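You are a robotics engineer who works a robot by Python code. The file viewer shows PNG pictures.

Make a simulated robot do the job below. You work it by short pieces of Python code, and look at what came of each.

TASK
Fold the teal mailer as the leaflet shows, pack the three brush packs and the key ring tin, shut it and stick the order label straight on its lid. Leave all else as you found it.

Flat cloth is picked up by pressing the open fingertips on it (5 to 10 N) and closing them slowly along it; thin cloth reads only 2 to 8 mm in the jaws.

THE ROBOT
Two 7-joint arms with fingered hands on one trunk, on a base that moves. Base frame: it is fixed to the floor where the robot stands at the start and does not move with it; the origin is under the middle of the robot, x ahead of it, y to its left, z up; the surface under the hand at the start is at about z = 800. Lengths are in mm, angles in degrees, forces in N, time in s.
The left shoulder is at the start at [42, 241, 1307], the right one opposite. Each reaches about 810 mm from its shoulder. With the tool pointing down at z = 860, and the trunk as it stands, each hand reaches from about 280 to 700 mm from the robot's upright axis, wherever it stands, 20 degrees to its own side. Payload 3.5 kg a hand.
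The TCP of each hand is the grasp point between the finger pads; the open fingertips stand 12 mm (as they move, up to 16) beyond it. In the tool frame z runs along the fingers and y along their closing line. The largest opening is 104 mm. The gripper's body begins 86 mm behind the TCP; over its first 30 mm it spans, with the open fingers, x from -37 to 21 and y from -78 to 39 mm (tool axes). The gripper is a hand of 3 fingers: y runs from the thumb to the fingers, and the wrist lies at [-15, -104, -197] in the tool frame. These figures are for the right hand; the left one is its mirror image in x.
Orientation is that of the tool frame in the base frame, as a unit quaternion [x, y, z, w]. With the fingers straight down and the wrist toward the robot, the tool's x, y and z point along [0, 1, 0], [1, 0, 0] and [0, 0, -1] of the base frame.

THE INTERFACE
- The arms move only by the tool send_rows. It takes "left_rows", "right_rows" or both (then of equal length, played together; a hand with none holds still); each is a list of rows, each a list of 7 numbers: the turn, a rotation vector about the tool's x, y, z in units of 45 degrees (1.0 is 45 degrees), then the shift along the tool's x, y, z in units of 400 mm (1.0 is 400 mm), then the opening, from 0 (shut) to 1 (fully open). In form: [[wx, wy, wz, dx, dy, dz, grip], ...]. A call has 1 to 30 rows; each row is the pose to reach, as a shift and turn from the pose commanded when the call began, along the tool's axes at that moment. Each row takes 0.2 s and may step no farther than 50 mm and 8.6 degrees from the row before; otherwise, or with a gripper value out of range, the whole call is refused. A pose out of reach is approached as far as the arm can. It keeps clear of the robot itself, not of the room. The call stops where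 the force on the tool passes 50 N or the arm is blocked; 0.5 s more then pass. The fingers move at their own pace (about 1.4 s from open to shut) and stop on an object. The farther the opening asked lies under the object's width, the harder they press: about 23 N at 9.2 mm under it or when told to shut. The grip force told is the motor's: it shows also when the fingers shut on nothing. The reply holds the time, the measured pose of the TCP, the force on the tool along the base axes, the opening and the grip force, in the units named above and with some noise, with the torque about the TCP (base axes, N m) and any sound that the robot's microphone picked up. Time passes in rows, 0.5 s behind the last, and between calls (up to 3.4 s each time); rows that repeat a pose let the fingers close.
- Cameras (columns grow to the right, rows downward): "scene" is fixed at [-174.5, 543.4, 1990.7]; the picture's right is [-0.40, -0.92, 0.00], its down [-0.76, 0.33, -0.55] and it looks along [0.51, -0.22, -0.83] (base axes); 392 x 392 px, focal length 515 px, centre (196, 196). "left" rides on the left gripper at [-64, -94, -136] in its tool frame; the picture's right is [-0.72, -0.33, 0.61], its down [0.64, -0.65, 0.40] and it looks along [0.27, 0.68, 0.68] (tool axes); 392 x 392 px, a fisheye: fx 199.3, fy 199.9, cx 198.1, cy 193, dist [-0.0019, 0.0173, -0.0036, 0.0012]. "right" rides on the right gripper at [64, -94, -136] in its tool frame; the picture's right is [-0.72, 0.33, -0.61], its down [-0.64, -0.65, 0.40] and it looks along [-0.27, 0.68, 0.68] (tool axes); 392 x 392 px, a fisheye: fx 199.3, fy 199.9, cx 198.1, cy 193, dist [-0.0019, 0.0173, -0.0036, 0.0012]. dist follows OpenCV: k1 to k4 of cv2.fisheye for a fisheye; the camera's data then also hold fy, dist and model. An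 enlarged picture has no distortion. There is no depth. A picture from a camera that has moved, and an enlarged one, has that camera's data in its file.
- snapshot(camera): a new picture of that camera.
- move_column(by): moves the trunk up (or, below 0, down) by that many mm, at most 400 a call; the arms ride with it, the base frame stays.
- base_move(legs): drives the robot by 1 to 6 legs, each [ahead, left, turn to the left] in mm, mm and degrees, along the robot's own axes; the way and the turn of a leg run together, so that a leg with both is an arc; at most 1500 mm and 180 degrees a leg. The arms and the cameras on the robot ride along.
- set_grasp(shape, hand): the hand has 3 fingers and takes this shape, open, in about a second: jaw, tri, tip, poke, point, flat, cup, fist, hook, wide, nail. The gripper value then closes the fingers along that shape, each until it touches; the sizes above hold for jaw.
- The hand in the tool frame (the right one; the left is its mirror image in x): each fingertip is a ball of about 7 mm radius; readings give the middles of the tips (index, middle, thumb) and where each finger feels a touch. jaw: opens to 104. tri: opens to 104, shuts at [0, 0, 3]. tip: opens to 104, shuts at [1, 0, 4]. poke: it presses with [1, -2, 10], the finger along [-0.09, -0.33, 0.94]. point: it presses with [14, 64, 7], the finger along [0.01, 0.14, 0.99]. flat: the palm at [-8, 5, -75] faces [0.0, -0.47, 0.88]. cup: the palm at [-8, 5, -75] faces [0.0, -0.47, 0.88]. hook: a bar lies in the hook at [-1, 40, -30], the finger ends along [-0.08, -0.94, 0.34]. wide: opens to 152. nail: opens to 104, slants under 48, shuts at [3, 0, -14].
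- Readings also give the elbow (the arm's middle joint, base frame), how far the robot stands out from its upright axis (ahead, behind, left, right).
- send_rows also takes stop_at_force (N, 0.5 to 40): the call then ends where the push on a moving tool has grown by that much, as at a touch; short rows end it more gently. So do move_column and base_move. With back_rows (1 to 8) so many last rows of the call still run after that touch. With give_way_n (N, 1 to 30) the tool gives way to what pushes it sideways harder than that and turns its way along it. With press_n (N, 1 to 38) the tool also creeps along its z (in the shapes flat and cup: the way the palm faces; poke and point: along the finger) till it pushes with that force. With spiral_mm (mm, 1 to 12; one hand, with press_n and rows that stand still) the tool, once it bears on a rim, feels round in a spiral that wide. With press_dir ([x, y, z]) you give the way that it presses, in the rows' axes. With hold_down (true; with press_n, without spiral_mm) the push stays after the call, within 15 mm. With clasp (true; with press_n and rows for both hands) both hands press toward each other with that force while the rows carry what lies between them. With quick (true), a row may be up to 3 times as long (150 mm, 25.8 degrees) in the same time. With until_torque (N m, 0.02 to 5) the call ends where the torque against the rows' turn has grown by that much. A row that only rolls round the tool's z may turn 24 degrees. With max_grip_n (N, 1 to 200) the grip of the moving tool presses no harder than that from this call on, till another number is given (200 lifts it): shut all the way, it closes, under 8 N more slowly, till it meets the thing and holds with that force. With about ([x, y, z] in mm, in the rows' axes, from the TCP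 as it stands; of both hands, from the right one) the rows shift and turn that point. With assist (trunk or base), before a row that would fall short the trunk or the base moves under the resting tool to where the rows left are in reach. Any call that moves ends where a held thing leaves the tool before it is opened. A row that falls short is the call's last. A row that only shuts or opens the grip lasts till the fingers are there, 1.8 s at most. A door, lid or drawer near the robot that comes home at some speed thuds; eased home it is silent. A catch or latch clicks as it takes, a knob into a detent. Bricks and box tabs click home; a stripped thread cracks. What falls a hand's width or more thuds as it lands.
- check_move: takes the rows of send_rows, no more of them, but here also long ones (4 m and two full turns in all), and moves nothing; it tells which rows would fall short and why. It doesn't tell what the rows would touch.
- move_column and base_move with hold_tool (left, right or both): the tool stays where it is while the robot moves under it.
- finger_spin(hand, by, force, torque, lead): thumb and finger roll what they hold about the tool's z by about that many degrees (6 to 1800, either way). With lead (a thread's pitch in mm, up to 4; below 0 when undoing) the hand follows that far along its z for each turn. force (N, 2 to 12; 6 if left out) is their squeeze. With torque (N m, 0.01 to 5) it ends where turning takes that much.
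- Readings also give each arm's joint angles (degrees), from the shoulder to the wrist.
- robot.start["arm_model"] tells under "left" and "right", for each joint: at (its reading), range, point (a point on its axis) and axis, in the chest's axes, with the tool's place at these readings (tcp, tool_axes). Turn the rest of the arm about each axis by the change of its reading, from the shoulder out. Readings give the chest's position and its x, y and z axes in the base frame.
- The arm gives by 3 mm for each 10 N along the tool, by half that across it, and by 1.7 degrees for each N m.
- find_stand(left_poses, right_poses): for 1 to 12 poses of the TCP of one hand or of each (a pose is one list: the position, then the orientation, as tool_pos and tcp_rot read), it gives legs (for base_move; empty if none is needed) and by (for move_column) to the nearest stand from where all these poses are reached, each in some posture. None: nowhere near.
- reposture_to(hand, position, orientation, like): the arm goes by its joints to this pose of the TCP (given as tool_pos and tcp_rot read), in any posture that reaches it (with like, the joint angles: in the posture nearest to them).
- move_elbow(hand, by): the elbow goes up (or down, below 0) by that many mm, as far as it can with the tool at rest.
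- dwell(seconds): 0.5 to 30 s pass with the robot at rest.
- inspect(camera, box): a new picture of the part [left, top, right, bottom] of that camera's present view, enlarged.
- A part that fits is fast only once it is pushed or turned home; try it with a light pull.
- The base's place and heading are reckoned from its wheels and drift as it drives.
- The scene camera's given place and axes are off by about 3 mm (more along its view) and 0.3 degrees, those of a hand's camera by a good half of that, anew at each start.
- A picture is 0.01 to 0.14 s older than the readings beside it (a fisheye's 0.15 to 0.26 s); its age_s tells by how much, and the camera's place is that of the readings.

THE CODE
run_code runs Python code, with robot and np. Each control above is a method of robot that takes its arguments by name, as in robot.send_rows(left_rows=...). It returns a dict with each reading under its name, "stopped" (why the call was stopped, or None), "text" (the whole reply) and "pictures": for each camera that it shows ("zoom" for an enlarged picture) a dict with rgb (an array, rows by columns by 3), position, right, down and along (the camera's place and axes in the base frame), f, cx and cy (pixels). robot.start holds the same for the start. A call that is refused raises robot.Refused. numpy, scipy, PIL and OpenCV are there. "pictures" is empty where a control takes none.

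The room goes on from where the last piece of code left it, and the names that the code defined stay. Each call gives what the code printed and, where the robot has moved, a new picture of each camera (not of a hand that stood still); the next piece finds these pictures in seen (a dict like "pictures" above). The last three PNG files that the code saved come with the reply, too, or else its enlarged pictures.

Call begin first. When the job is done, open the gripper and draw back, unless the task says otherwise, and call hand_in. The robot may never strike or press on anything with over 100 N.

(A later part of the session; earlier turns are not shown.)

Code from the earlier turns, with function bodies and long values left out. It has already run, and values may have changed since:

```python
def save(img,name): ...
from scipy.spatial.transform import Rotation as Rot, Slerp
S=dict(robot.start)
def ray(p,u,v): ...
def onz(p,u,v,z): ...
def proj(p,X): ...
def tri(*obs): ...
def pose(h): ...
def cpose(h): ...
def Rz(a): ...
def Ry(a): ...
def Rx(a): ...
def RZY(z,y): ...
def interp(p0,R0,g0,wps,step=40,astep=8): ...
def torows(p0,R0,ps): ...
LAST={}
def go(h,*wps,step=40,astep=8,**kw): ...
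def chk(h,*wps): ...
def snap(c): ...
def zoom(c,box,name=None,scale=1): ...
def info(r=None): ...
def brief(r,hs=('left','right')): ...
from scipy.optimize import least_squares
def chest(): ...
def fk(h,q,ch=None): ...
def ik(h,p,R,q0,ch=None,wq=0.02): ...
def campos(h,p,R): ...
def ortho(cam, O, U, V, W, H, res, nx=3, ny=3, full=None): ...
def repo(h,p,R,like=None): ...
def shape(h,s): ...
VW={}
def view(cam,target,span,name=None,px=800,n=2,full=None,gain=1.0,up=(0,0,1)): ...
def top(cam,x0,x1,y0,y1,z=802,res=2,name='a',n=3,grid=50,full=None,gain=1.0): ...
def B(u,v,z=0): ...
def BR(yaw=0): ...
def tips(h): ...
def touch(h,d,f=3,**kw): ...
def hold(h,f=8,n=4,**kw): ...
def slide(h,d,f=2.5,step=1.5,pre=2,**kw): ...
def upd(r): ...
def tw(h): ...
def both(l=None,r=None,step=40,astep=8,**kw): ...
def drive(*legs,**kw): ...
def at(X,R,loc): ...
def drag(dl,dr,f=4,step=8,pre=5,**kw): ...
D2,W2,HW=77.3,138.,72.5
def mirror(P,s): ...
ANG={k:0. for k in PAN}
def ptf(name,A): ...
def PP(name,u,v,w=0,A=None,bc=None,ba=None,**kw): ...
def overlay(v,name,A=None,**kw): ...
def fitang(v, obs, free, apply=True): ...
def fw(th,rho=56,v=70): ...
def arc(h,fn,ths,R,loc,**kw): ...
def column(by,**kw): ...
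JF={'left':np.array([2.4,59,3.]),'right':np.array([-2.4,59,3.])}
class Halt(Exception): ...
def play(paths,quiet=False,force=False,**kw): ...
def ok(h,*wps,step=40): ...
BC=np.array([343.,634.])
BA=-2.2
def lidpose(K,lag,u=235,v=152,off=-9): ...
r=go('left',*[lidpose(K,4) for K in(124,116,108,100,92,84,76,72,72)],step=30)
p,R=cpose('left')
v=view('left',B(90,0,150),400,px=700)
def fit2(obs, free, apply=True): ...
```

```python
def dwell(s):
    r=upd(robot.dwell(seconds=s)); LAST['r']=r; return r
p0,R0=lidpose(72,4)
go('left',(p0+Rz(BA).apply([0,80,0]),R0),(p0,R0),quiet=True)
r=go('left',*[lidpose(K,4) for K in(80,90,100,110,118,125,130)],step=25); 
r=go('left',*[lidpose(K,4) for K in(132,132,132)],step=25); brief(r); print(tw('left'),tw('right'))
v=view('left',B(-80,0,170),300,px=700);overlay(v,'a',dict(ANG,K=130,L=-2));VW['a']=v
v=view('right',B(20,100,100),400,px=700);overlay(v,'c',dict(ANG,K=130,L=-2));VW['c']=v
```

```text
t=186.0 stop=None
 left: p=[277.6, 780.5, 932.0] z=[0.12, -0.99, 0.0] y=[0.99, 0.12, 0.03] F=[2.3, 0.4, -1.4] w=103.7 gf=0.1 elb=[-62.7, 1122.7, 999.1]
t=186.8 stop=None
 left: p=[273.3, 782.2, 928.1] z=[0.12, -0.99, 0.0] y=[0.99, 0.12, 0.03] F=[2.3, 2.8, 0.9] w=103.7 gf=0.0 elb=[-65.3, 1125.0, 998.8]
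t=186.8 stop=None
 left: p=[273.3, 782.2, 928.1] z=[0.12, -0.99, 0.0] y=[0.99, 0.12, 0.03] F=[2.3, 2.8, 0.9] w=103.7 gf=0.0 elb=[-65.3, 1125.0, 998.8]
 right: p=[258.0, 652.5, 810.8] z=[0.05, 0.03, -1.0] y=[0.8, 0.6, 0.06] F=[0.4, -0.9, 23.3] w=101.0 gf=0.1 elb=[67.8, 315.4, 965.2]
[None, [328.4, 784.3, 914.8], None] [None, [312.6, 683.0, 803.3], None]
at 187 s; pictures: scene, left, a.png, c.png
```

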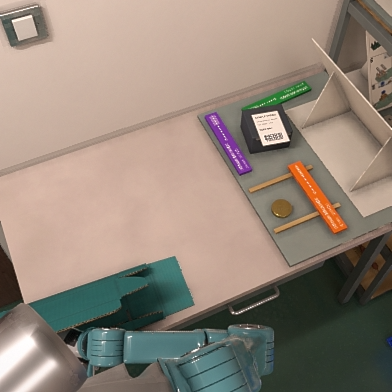

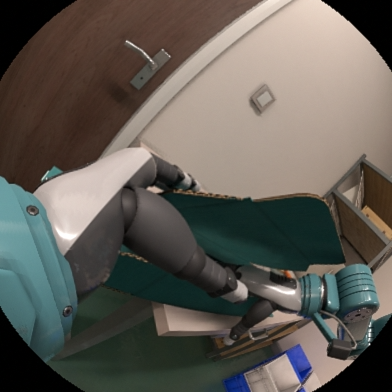

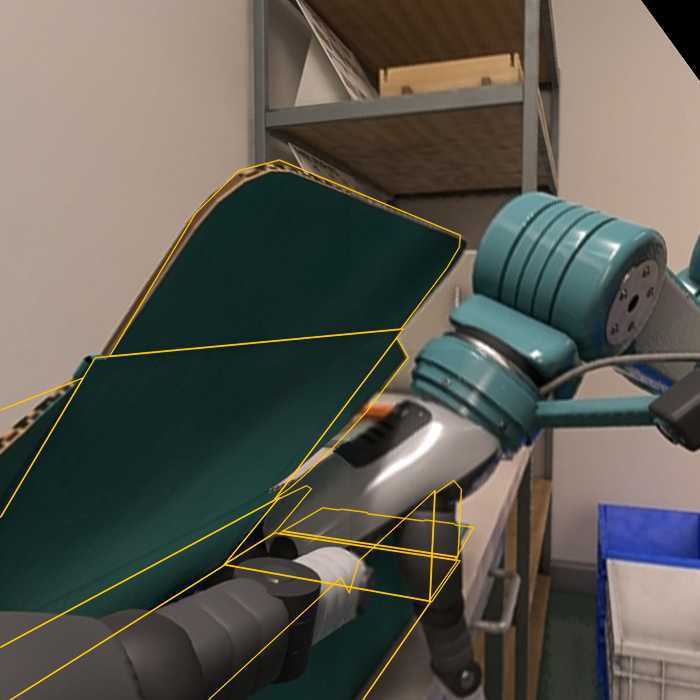

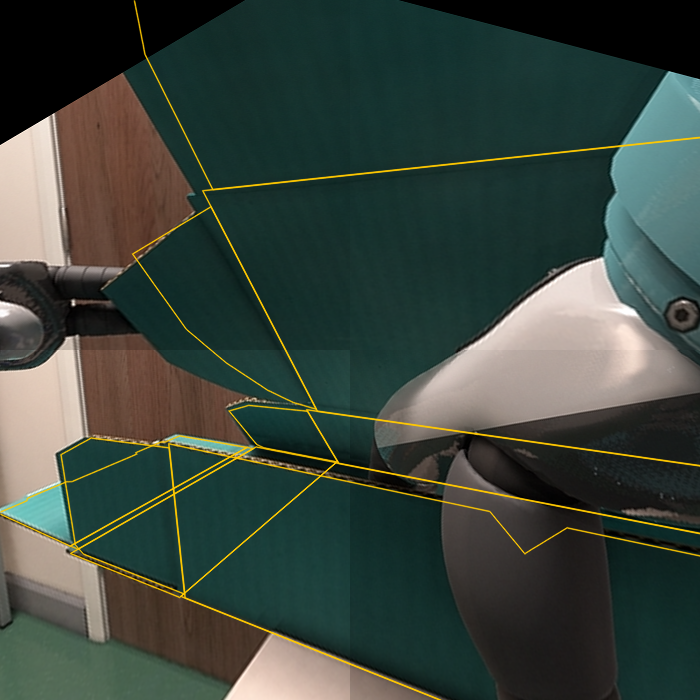

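```python
r=go('left',*[lidpose(K,4) for K in(134,135,135,135)],step=25); brief(r)
r=dwell(6); brief(r); print(tw('left'),tw('right'))
view('left',B(-100,-30,200),160,'a',px=600)
r=go('left',*[lidpose(K,4) for K in(128,120,112,104,96,88,80,72,72)],step=30,quiet=True)
p,R=cpose('left')
go('left',(p+Rz(BA).apply([0,85,0]),),(np.array([350,850,930]),RZY([0.1,-1,-0.35],[1,0,0])));dwell(1)
v=view('left',B(0,0,40),330,px=1000,n=3);overlay(v,'b',dict(ANG,K=88,L=-2));VW['b']=v
v=view('left',B(90,0,150),400,px=700);overlay(v,'c',dict(ANG,K=88,L=-2));VW['c']=v
```

```text
t=187.9 stop=None
 left: p=[265.4, 782.4, 923.4] z=[0.12, -0.99, 0.0] y=[0.99, 0.12, 0.03] F=[2.2, 0.9, 0.9] w=103.7 gf=0.1 elb=[-68.8, 1122.0, 1001.1]
t=187.9 stop=None
 left: p=[265.4, 782.4, 923.4] z=[0.12, -0.99, 0.0] y=[0.99, 0.12, 0.03] F=[2.2, 0.9, 0.9] w=103.7 gf=0.1 elb=[-68.8, 1122.0, 1001.1]
 right: p=[258.1, 652.2, 810.9] z=[0.05, 0.03, -1.0] y=[0.8, 0.6, 0.06] F=[-1.4, -1.6, 22.7] w=101.6 gf=0.1 elb=[67.8, 315.4, 965.2]
t=193.9 stop=None
 left: p=[265.3, 782.2, 923.4] z=[0.12, -0.99, 0.0] y=[0.99, 0.12, 0.03] F=[0.7, -0.3, 0.5] w=103.7 gf=0.0 elb=[-68.8, 1122.0, 1001.1]
 right: p=[258.0, 652.3, 810.9] z=[0.05, 0.03, -1.0] y=[0.8, 0.6, 0.06] F=[-2.0, -2.2, 22.6] w=101.6 gf=0.2 elb=[67.8, 315.4, 965.2]
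[None, [320.6, 784.3, 910.4], None] [None, [313.3, 683.1, 803.1], None]
t=198.7 stop=None
 left: p=[350.1, 851.5, 930.5] z=[0.1, -0.94, -0.33] y=[1.0, 0.09, 0.03] F=[0.1, -0.2, 1.0] w=103.7 gf=0.1 elb=[22.0, 1192.2, 1079.4]
at 200 s; pictures: scene, left, a.png, b.png, c.png
```

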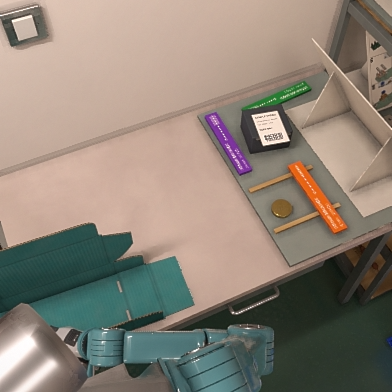

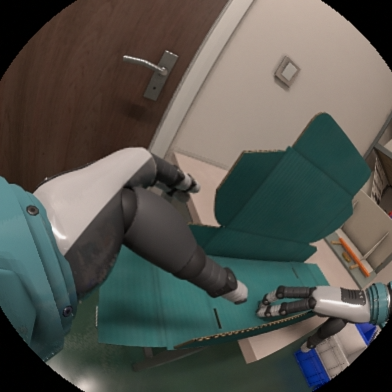

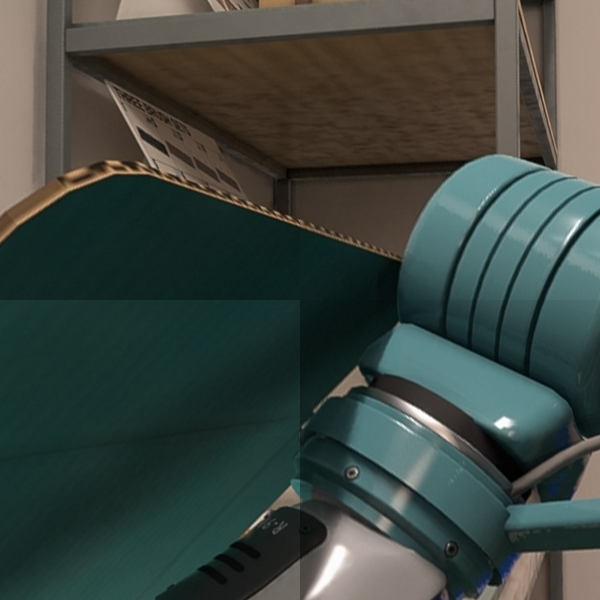

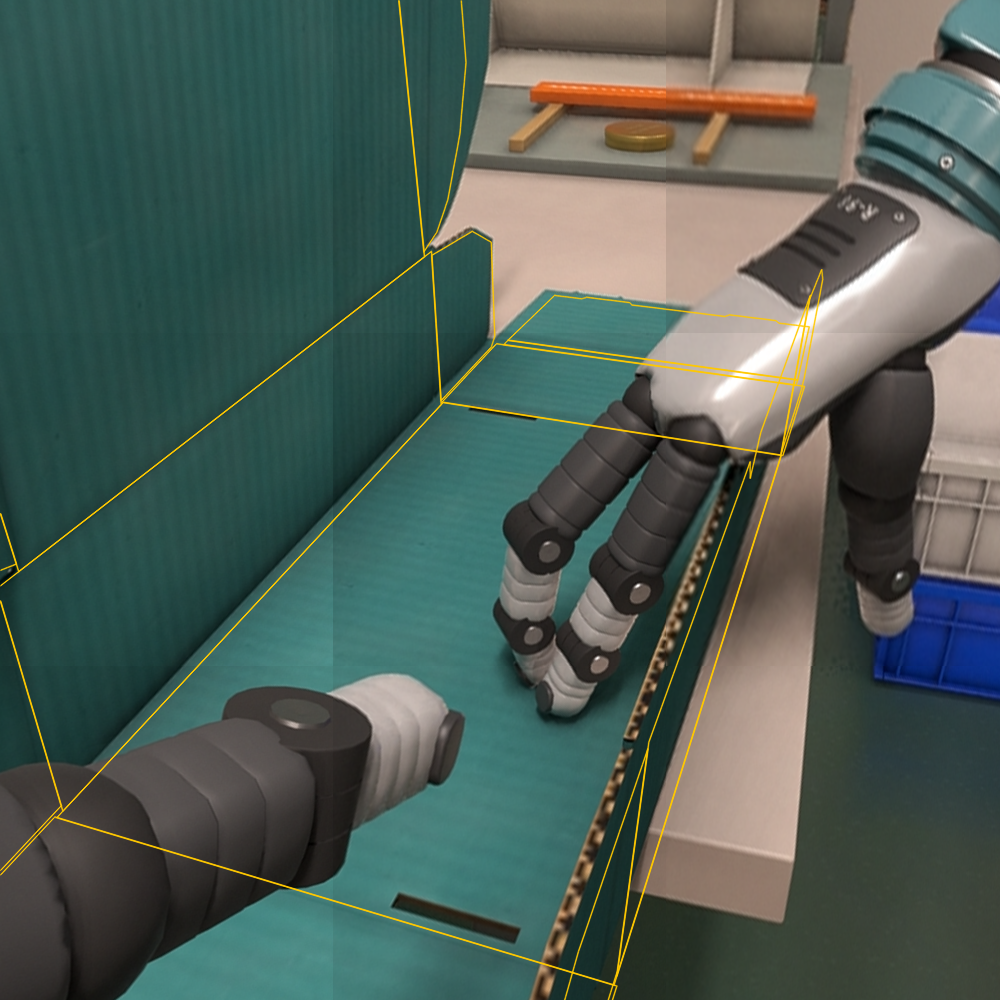

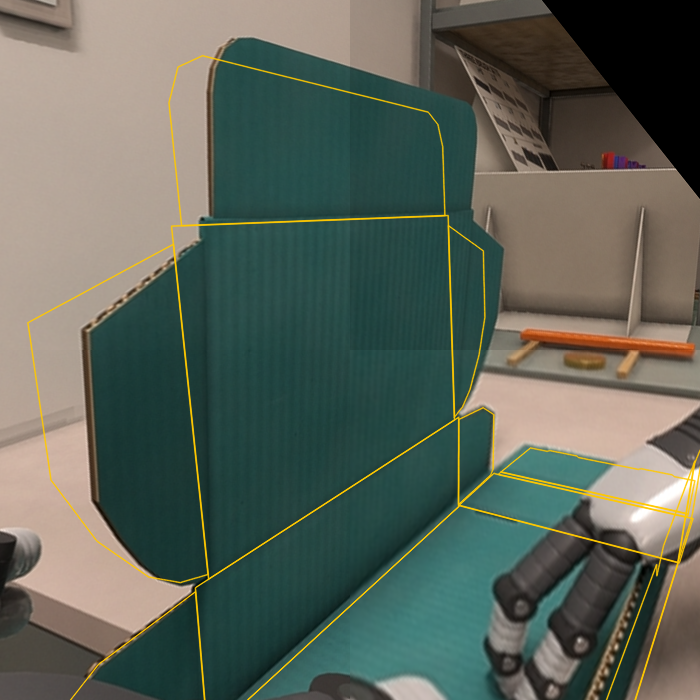

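```python
fit2({'b':[('base',56.5,-132.3,469,409),('base',24.5,-132.3,536,419),('base',-24.5,132.3,395,901),('base',-56.5,132.3,518,935),('Ir',71,-290.5,546,290),('Or',78,-212.5,494,341),
('Ker',132,-208.5,493,241),('Ker',144.5,-184,472,229),('Ker',83,-208.5,494,335),('F',-149.8,135.5,623,742)],'c':[('L',299.5,127.7,204,218),('L',299.5,-127.7,472,210),('K',149.8,135.5,195,587)]},['x','y','a','K','L','F'])
dwell(10)
v=view('left',B(90,0,150),400,px=700);overlay(v,'c');VW['c']=v
```

```text
{'x': 341.9, 'y': 634.9, 'a': -3.3, 'K': 92.2, 'L': 0.1, 'F': 88.5} res [1.7 1.9 0.1 0.6 1.8 2.4 1.2 1.3 3.1 0.9 1.1 1.4 0.4] cam [ 0.   0.2  0.  -0.   0.  -1.6]
at 210 s; pictures: scene, c.png
```

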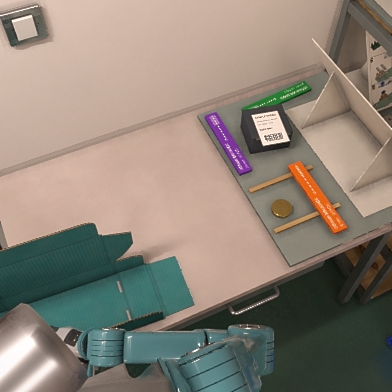

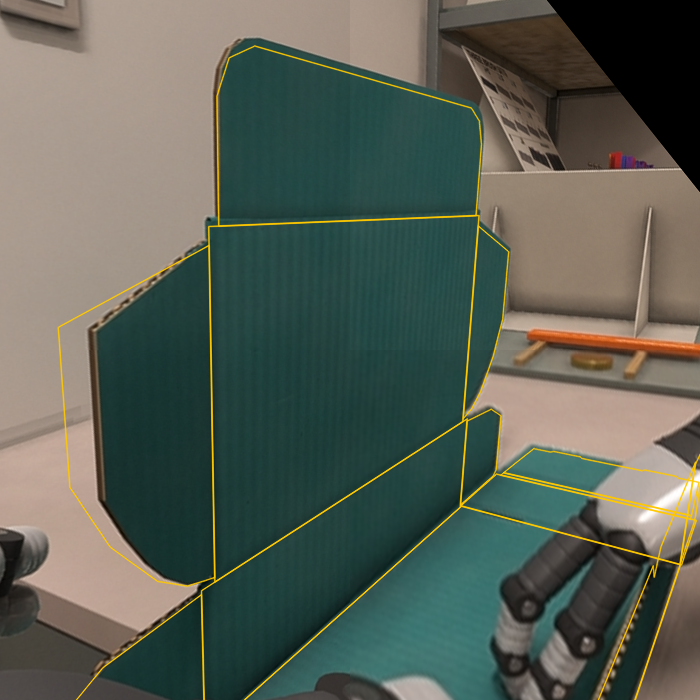

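```python
TH={'left':np.array([0,-59,2.3]),'right':np.array([0,-59,2.3])}
def thumbpose(K,W=0,u=245,v=176,off=9):
    X=PP('Wl',u,v,off,K=K,L=0,Wl=W); phi=min(K,90)
    az=-80+BA
    n=Rz(BA).apply([np.sin(np.radians(phi)),0,-np.cos(np.radians(phi))])
    R=RZY([np.cos(np.radians(az)),np.sin(np.radians(az)),0],n)
    return at(X,R,TH['left']),R
p0,R0=thumbpose(92,20,off=25)
go('left',(p0+Rz(BA).apply([0,60,0]),R0),(p0,R0)); print(tips('left'))
r=go('left',thumbpose(92,15),thumbpose(90,5),thumbpose(85,0),thumbpose(78,-2),thumbpose(70,-3),thumbpose(70,-3),thumbpose(70,-3),step=10); print(tw('left'))
v=view('left',B(110,100,150),400,px=700);overlay(v,'a',dict(ANG,K=70,L=0));VW['a']=v
r=dwell(4);brief(r)
r=go('left',thumbpose(80,0),thumbpose(90,10),(p0,R0),step=10,quiet=True);dwell(1)
v=view('left',B(90,100,150),400,px=700);overlay(v,'b',dict(ANG,K=90,L=0));VW['b']=v
v=view('right',B(60,140,130),300,px=700);overlay(v,'c',dict(ANG,K=90,L=0));VW['c']=v
```

```text
t=211.1 stop=None
 left: p=[442.5, 806.8, 967.1] z=[0.11, -0.99, 0.0] y=[0.99, 0.11, -0.0] F=[0.1, -0.1, -0.3] w=103.7 gf=0.1 elb=[89.0, 1136.6, 1029.5]
[[500.9 810.6 971.8]
 [501.1 809.7 955.9]
 [383.8 798.1 967.4]]
t=214.2 stop=None
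 left: p=[537.1, 812.8, 940.0] z=[0.11, -0.99, 0.0] y=[0.93, 0.11, -0.35] F=[-0.7, -0.8, 0.1] w=97.8 gf=0.2 elb=[184.1, 1107.9, 1080.4]
[]
t=218.8 stop=None
 left: p=[537.0, 813.0, 940.0] z=[0.11, -0.99, 0.0] y=[0.93, 0.11, -0.35] F=[0.4, -0.1, 0.0] w=97.5 gf=0.0 elb=[184.1, 1107.9, 1080.4]
 right: p=[257.9, 652.5, 811.1] z=[0.05, 0.03, -1.0] y=[0.8, 0.6, 0.06] F=[-1.4, -1.6, 21.8] w=101.5 gf=0.0 elb=[67.1, 317.1, 960.2]
at 224 s; pictures: scene, left, a.png, b.png, c.png
```

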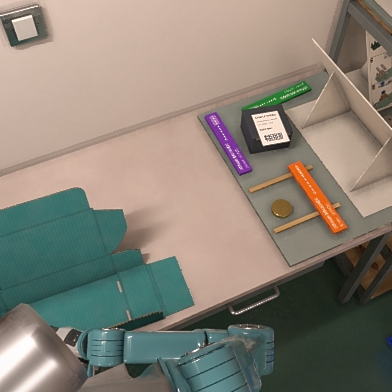

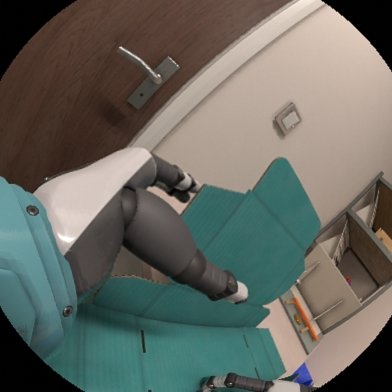

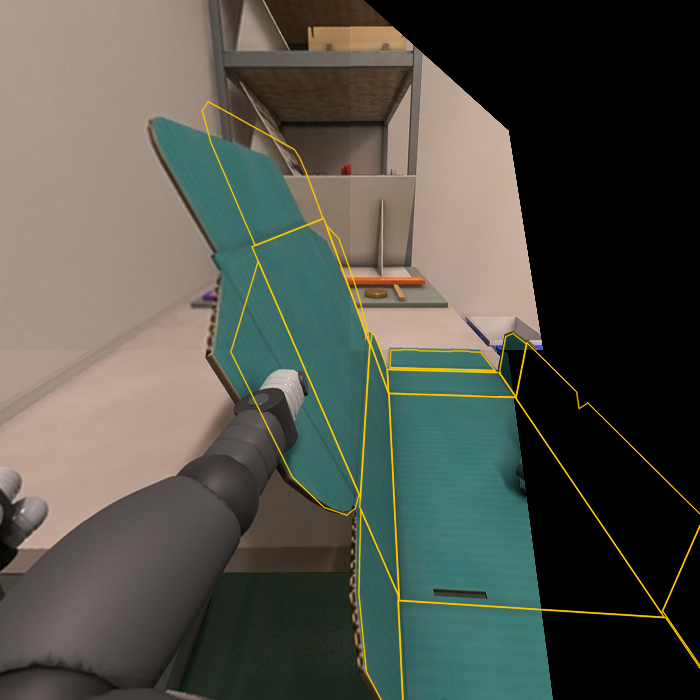

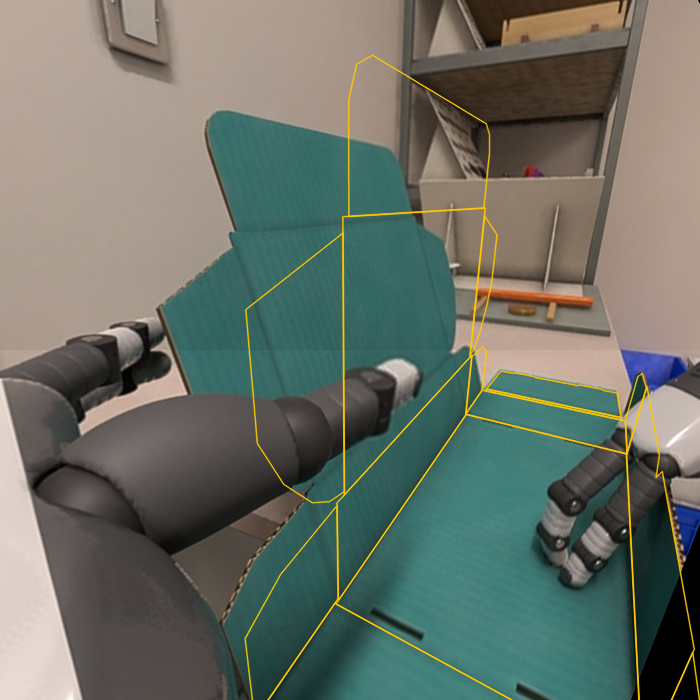

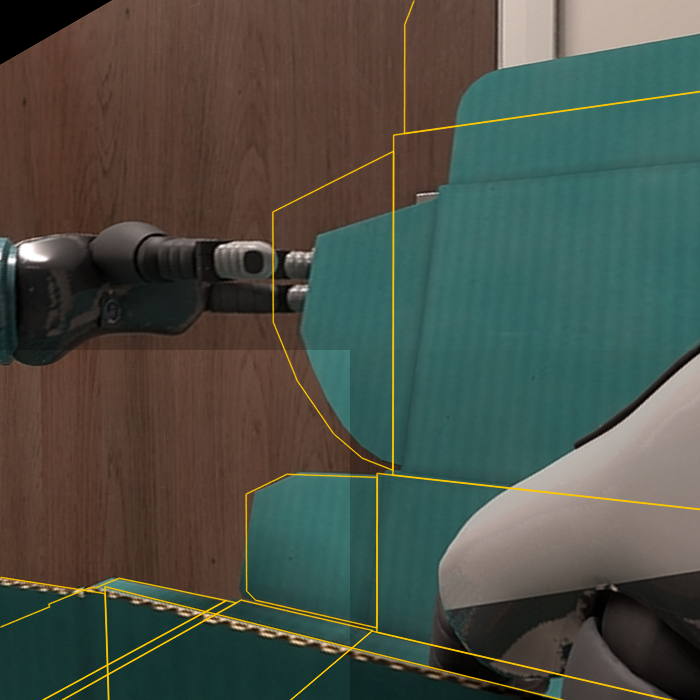

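```python
p,R=cpose('left')
go('left',(p+Rz(BA).apply([0,50,0]),),(np.array([350,850,930]),RZY([0.1,-1,-0.35],[1,0,0])));dwell(2)
v=view('left',B(60,0,100),460,px=1100,n=3);overlay(v,'b',dict(ANG,K=75,L=-5));VW['b']=v
```

```text
t=227.2 stop=None
 left: p=[350.0, 850.8, 929.8] z=[0.09, -0.94, -0.33] y=[1.0, 0.09, 0.03] F=[-0.3, 0.0, 0.5] w=97.5 gf=0.0 elb=[25.7, 1192.6, 1080.3]
at 230 s; pictures: scene, left, b.png
```

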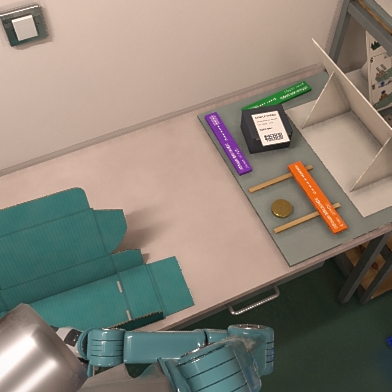

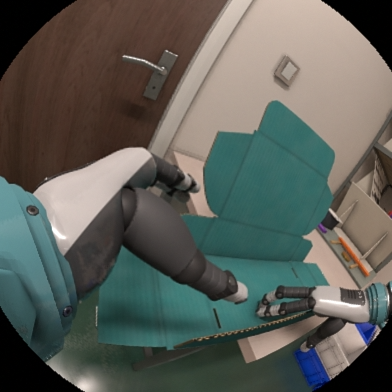

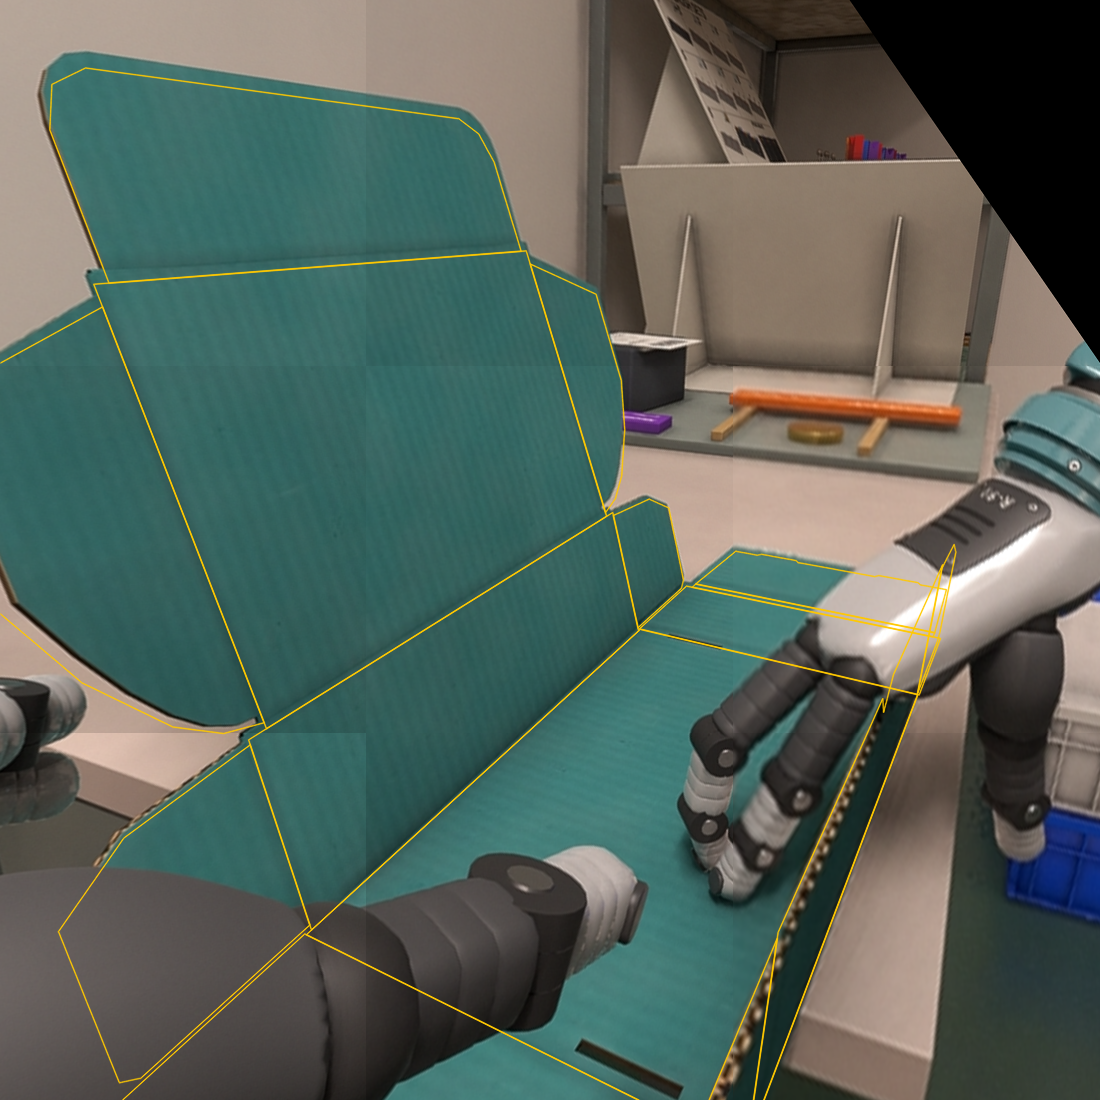

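```python
ANG.update(K=75,L=-5,Wl=6)
def tuckpose(phi,rho=262,v=105,off=-9):
    X=PP('T',D2+rho,v,off,K=phi,L=0,T=0); ph=min(phi,95)
    az=-88+BA
    n=Rz(BA).apply([np.sin(np.radians(ph)),0,-np.cos(np.radians(ph))])
    R=RZY([np.cos(np.radians(az)),np.sin(np.radians(az)),0],n)
    return at(X,R,JF['left']),R
p0,R0=tuckpose(66)
go('left',(p0+Rz(BA).apply([-10,130,0]),R0),(p0,R0)); print(tips('left'),tw('left'))
r=go('left',*[tuckpose(a) for a in(72,78,84,88,92,92,92)],step=12); print(tw('left'))
v=view('right',B(60,100,130),400,px=700);overlay(v,'a',dict(ANG,K=92,L=0));VW['a']=v
r=go('left',*[tuckpose(a) for a in(90,88,86,84,82,80,78,76)],step=12,quiet=True); dwell(1);print(tw('left'))
v=view('right',B(60,100,130),400,px=700);overlay(v,'b',dict(ANG,K=92,L=0));VW['b']=v
v=view('left',B(60,0,130),460,px=800);overlay(v,'c',dict(ANG,K=90,L=0));VW['c']=v
```

```text
t=234.2 stop=None
 left: p=[488.8, 734.4, 1063.6] z=[-0.02, -1.0, 0.0] y=[0.91, -0.02, -0.41] F=[0.5, -0.6, -0.2] w=97.5 gf=0.0 elb=[212.9, 1127.6, 1180.0]
[[ 544.   730.1 1044.1]
 [ 537.6  729.3 1029.5]
 [ 434.5  734.  1087.5]] []
t=237.3 stop=None
 left: p=[366.1, 737.9, 1064.2] z=[-0.02, -1.0, -0.01] y=[1.0, -0.02, 0.03] F=[0.1, 0.6, 0.8] w=97.6 gf=0.1 elb=[89.7, 1157.5, 1051.7]
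[]
[]
at 242 s; pictures: scene, left, a.png, b.png, c.png
```

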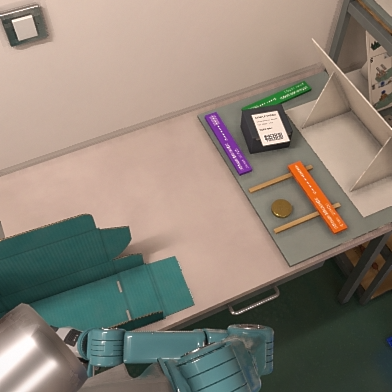

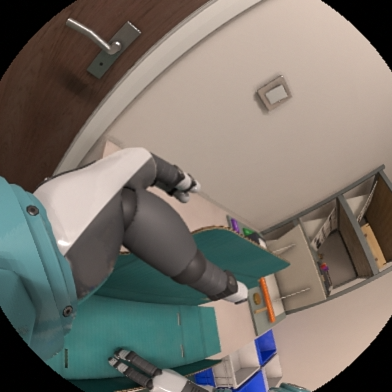

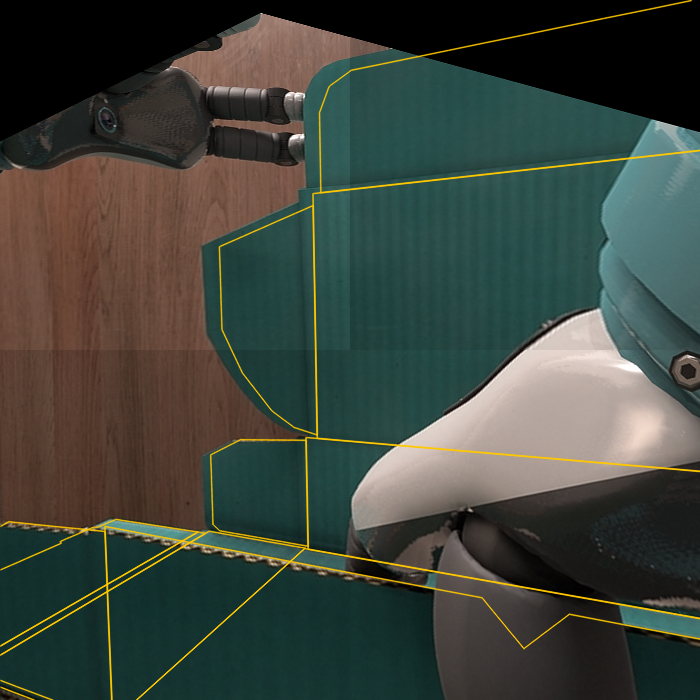

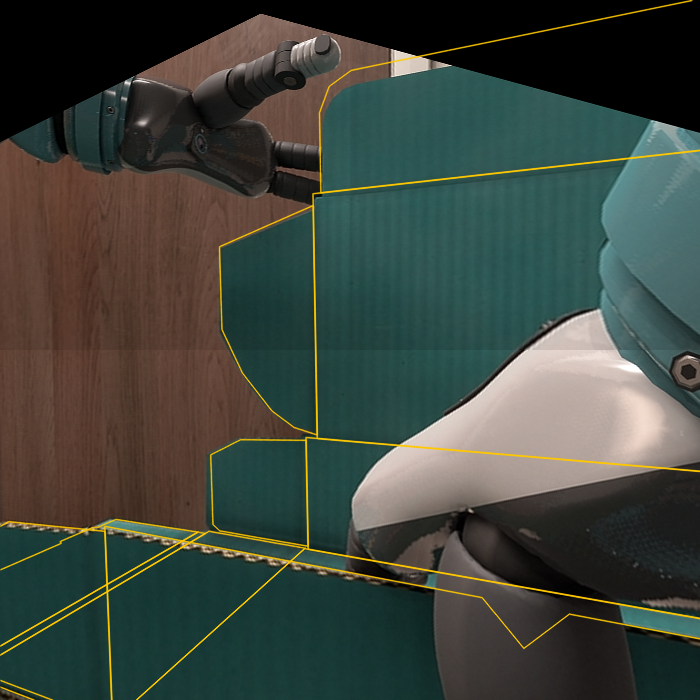

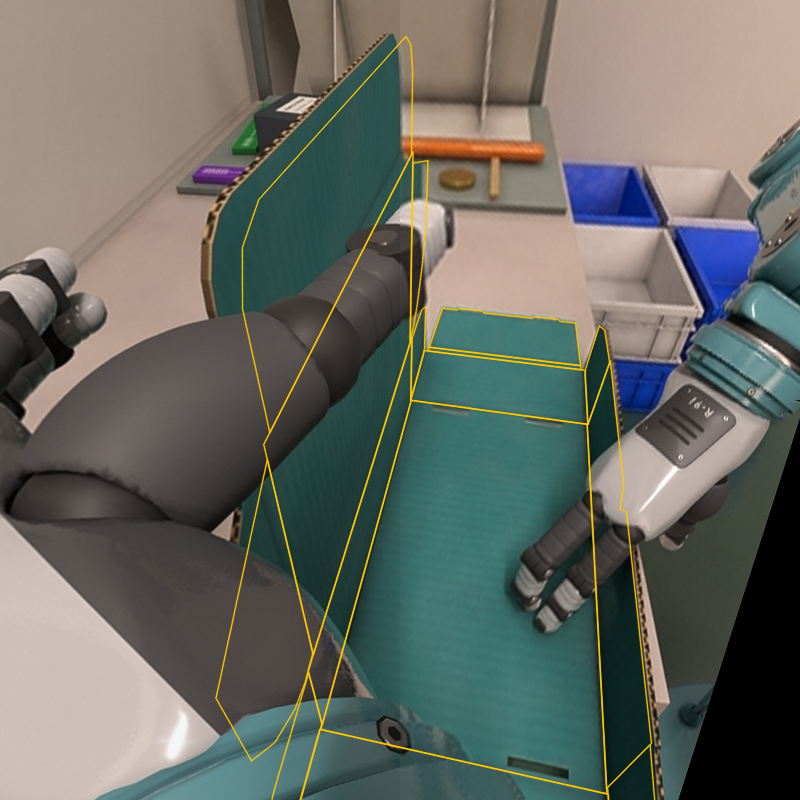

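```python
p,R=cpose('left')
RV=RZY([0.1,-1,-0.35],[1,0,0])
go('left',(p+Rz(BA).apply([0,130,0]),),(np.array([350,860,930]),RV));dwell(1)
v=view('left',B(40,0,100),460,px=1100,n=3);overlay(v,'b',dict(ANG,K=88,L=-2));VW['b']=v
```

```text
t=246.2 stop=None
 left: p=[347.9, 860.8, 928.3] z=[0.1, -0.94, -0.33] y=[1.0, 0.09, 0.03] F=[-0.2, -0.1, -0.4] w=97.6 gf=0.1 elb=[37.6, 1203.3, 1105.5]
at 248 s; pictures: scene, left, b.png
```

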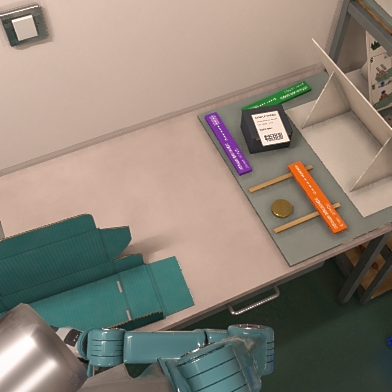

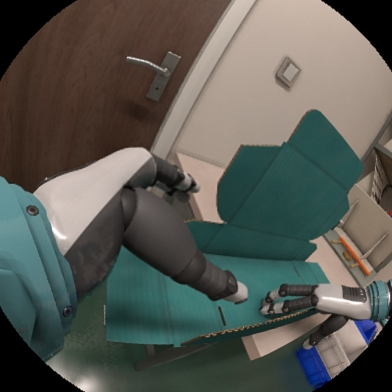

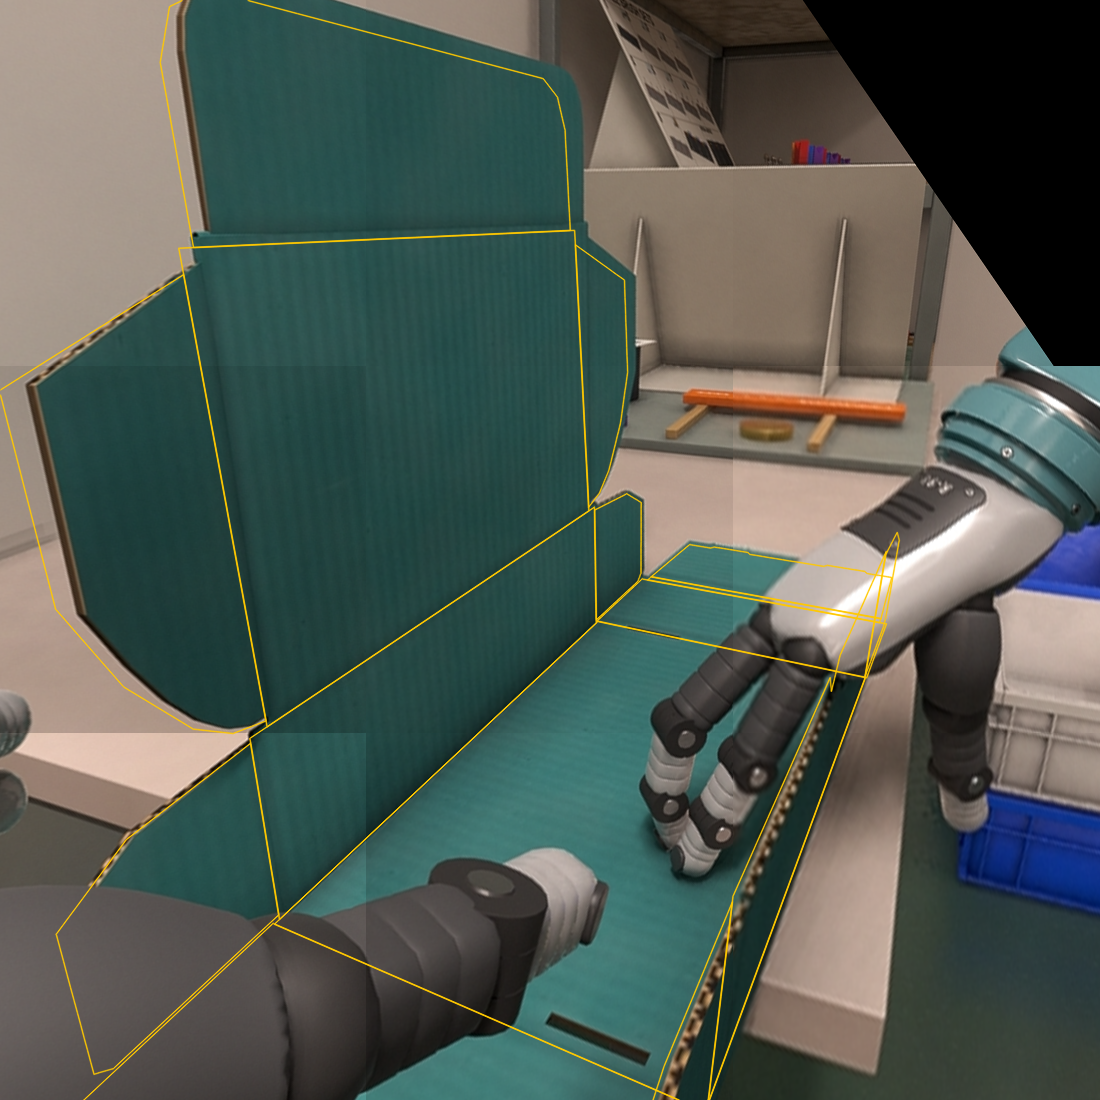

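```python
ANG.update(K=88,L=0,Wl=6,F=88.5)
def earpt(name,a,d=58,z=22,off=-9):
    s=1 if name[-1]=='l' else -1; f=-1 if name[0]=='F' else 1
    return PP(name,f*(D2+z),s*(135.5+d),off,**{name:a})
Re=BR(-88)*Rx(-20)
go('left',(np.array([370,900,900]),Re))
shape('left','point')
PT={'left':np.array([-13.2,63,0.5]),'right':np.array([13.2,63,0.5])}
p=at(earpt('Kel',0,60,off=-16),Re,PT['left'])
print(ok('left',(p+[0,40,40],Re),(p,Re),*[(at(earpt('Kel',a),Re,PT['left']),Re) for a in(30,60,90,130)]))
go('left',(p+Rz(BA).apply([0,40,40]),Re),(p,Re),step=25); print(tips('left'),S['left_fingertips'],S['left_joint angles'])
v=view('left',B(60,170,40),240,px=700);overlay(v,'a');VW['a']=v
v=view('right',B(60,180,60),300,px=700);overlay(v,'b');VW['b']=v
```

```text
t=253.5 stop=None
 left: p=[370.7, 898.4, 901.8] z=[-0.01, -0.34, -0.94] y=[-0.02, -0.94, 0.34] F=[-0.7, 0.3, -0.1] w=97.6 gf=0.0 elb=[153.8, 1175.0, 1159.6]
left point [[-14.0, 65.9, -1.8], [10.5, -7.9, -51.6], [-17.7, 34.4, -27.9]] 0.0
ok
t=257.3 stop=None
 left: p=[461.2, 881.6, 803.4] z=[-0.01, -0.34, -0.94] y=[-0.02, -0.94, 0.34] F=[-0.4, 0.3, 0.7] w=96.2 gf=0.1 elb=[234.5, 1038.6, 1086.8]
[[446.2 823.1 825. ]
 [471.7 907.3 854.7]
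 [442.6 861.7 838.1]] [[-13.5, 62.7, -0.2], [10.0, -6.8, -57.1], [-18.0, 31.0, -25.7]] [67.1, 27.7, -89.2, 31.6, -31.2, 72.1, 66.8]
at 257 s; pictures: scene, left, a.png, b.png
```

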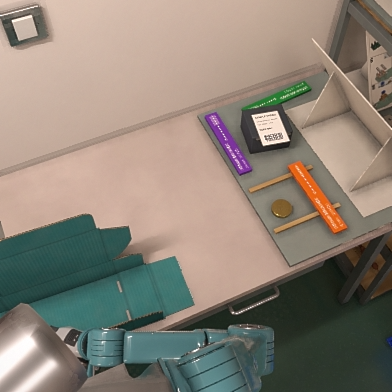

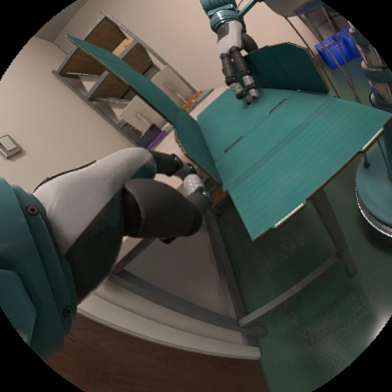

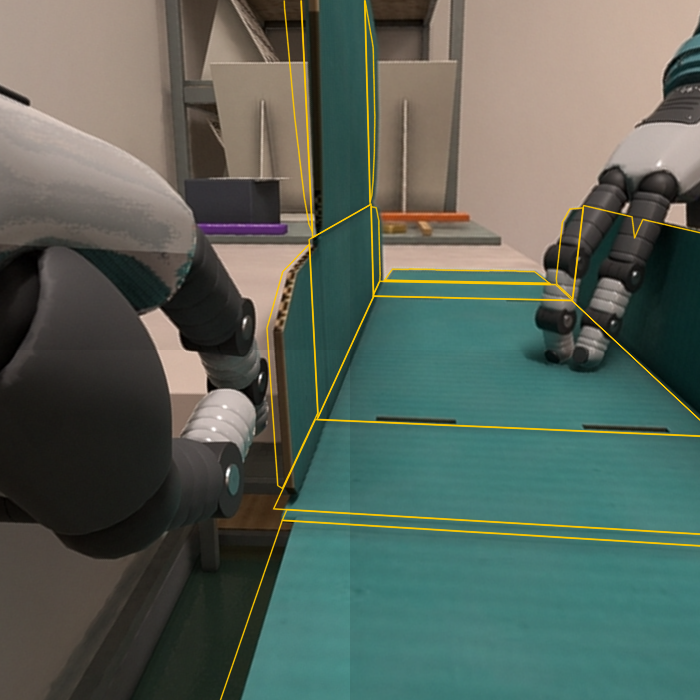

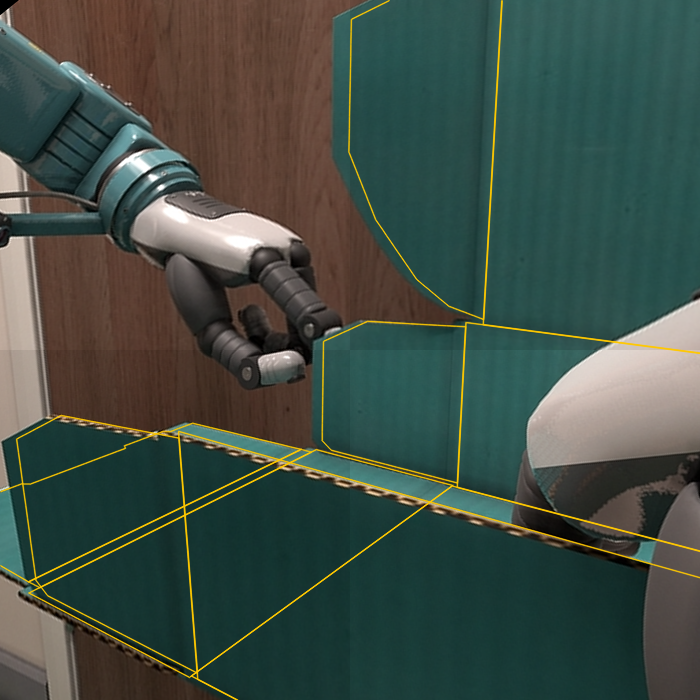

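```python
def earR(h,a,name):
    s=1 if h=='left' else -1
    k=np.clip((a-60)/65,0,1)
    yaw=-88+(14*k if name[0]=='K' else -4*k)
    return BR(s*yaw)*Rx(-20)
def earsweep(h,name,angs,d=56,z=22,**kw):
    return go(h,*[(at(earpt(name,a,d,z),earR(h,a,name),PT[h]),earR(h,a,name)) for a in angs],step=20,**kw)
earsweep('left','Kel',[0,12,24,36,48,60,60]); print(tw('left'))
v=view('left',B(40,150,40),240,px=600);overlay(v,'a',dict(ANG,Kel=60));VW['a']=v
earsweep('left','Kel',[72,84,96,108,118,126,126,126]); print(tw('left'))
v=view('left',B(40,130,40),240,px=600);overlay(v,'b',dict(ANG,Kel=126));VW['b']=v
earsweep('left','Kel',[116,106,96,86,76,66,60,60]); print(tw('left'))
v=view('left',B(40,130,40),240,px=700);overlay(v,'c',dict(ANG,Kel=90));VW['c']=v
```

```text
t=259.1 stop=None
 left: p=[401.2, 866.0, 803.6] z=[-0.01, -0.34, -0.94] y=[-0.02, -0.94, 0.34] F=[0.7, 1.9, -0.3] w=0.0 gf=0.1 elb=[198.4, 1111.4, 1103.6]
[[380.7, 801.0, 821.5], None, None]
t=260.8 stop=None
 left: p=[375.8, 804.4, 804.8] z=[0.08, -0.33, -0.94] y=[0.21, -0.92, 0.34] F=[-0.7, 1.8, 0.3] w=96.0 gf=0.0 elb=[182.0, 1133.7, 1105.2]
[[380.1, 740.1, 821.2], None, None]
t=262.5 stop=None
 left: p=[401.8, 865.4, 803.7] z=[-0.01, -0.35, -0.94] y=[-0.02, -0.94, 0.35] F=[-0.5, 0.4, 1.3] w=0.0 gf=0.0 elb=[199.2, 1109.3, 1100.5]
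[]
at 263 s; pictures: scene, left, a.png, b.png, c.png
```

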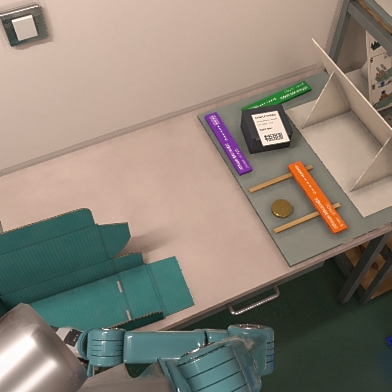

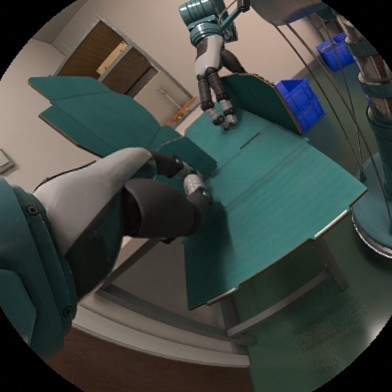

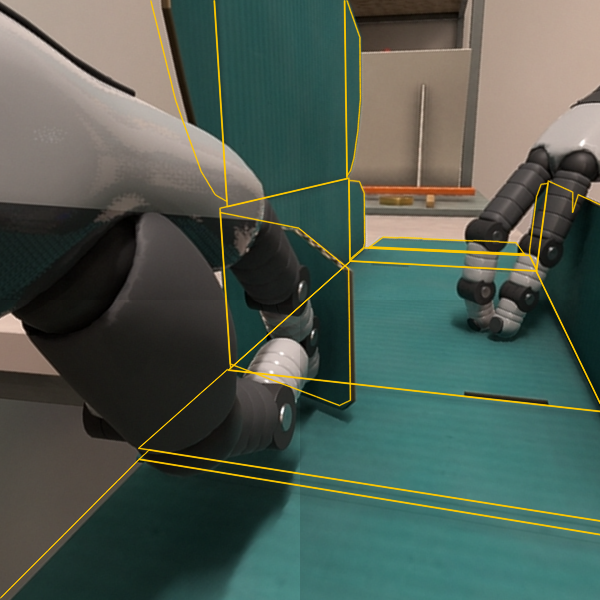

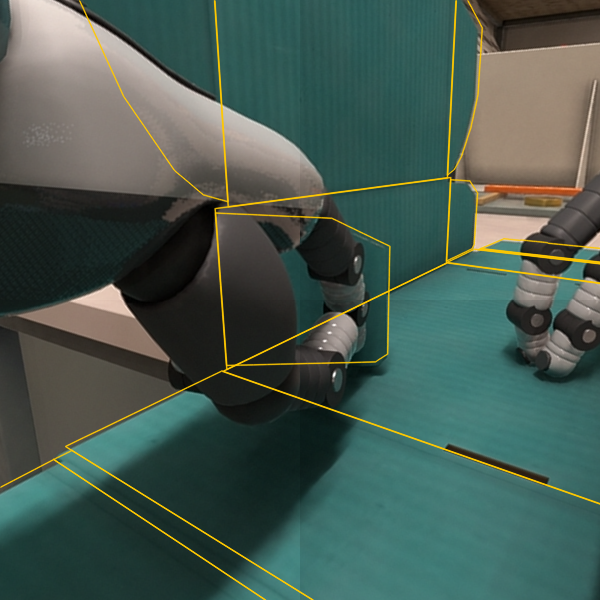

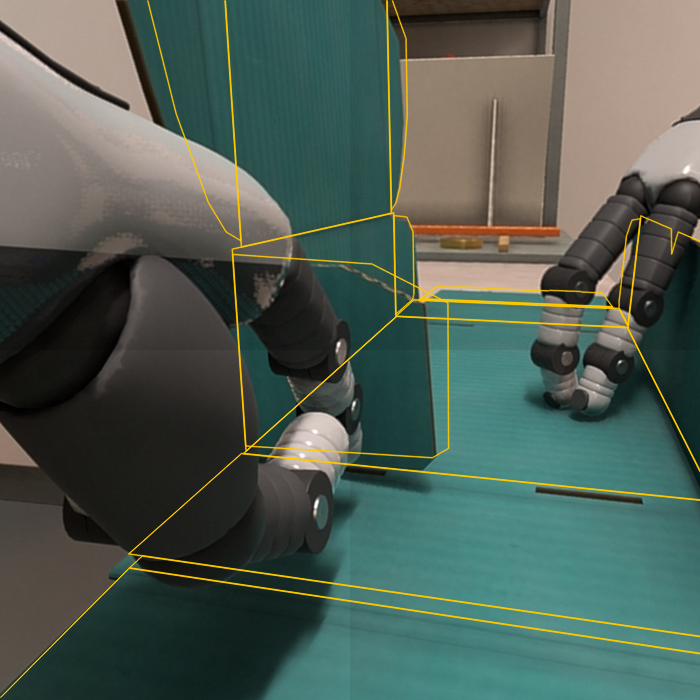

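```python
ANG['Kel']=82
p,R=cpose('left')
p0=at(earpt('Fel',0,58,off=-16),Re,PT['left'])
go('left',(p+Rz(BA).apply([-20,45,10]),),(p0+Rz(BA).apply([0,45,10]),Re),(p0,Re),step=30); print(tips('left')[0],tw('left'))
earsweep('left','Fel',[0,12,24,36,48,60,72,84,96,108,118,126,130,130,130]); print(tw('left'))
earsweep('left','Fel',[120,110,100,90,80,70,60,60]); print(tw('left'))
p,R=cpose('left')
RV2=BR(-80)*Rx(-25)
go('left',(p+Rz(BA).apply([10,40,20]),),(np.array([370,850,960]),RV2),step=30)
v=view('left',B(0,130,30),280,px=1000,n=3);overlay(v,'a',dict(ANG,Kel=85,Fel=85));VW['a']=v
v=view('left',B(60,30,130),460,px=700);overlay(v,'b',dict(ANG,Kel=85,Fel=85));VW['b']=v
```

```text
t=264.7 stop=None
 left: p=[271.7, 891.5, 802.6] z=[-0.01, -0.34, -0.94] y=[-0.02, -0.94, 0.34] F=[-0.3, 0.3, -0.4] w=0.0 gf=0.0 elb=[112.6, 1187.6, 1127.2]
[256.5 833.  824.3] []
t=267.8 stop=None
 left: p=[339.8, 802.5, 802.5] z=[-0.03, -0.34, -0.94] y=[-0.08, -0.94, 0.34] F=[0.4, 0.8, 0.9] w=0.0 gf=0.0 elb=[190.9, 1119.9, 1101.0]
[[316.1, 738.4, 821.6], None, None]
t=269.6 stop=None
 left: p=[332.5, 866.1, 804.4] z=[-0.01, -0.34, -0.94] y=[-0.03, -0.94, 0.34] F=[0.4, 0.2, -0.6] w=0.0 gf=0.1 elb=[162.3, 1153.2, 1110.7]
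[]
t=271.6 stop=None
 left: p=[369.3, 849.0, 960.0] z=[0.05, -0.42, -0.91] y=[0.1, -0.9, 0.42] F=[-0.4, -0.1, 1.0] w=0.0 gf=0.1 elb=[147.5, 1182.4, 1177.2]
at 272 s; pictures: scene, left, a.png, b.png
```

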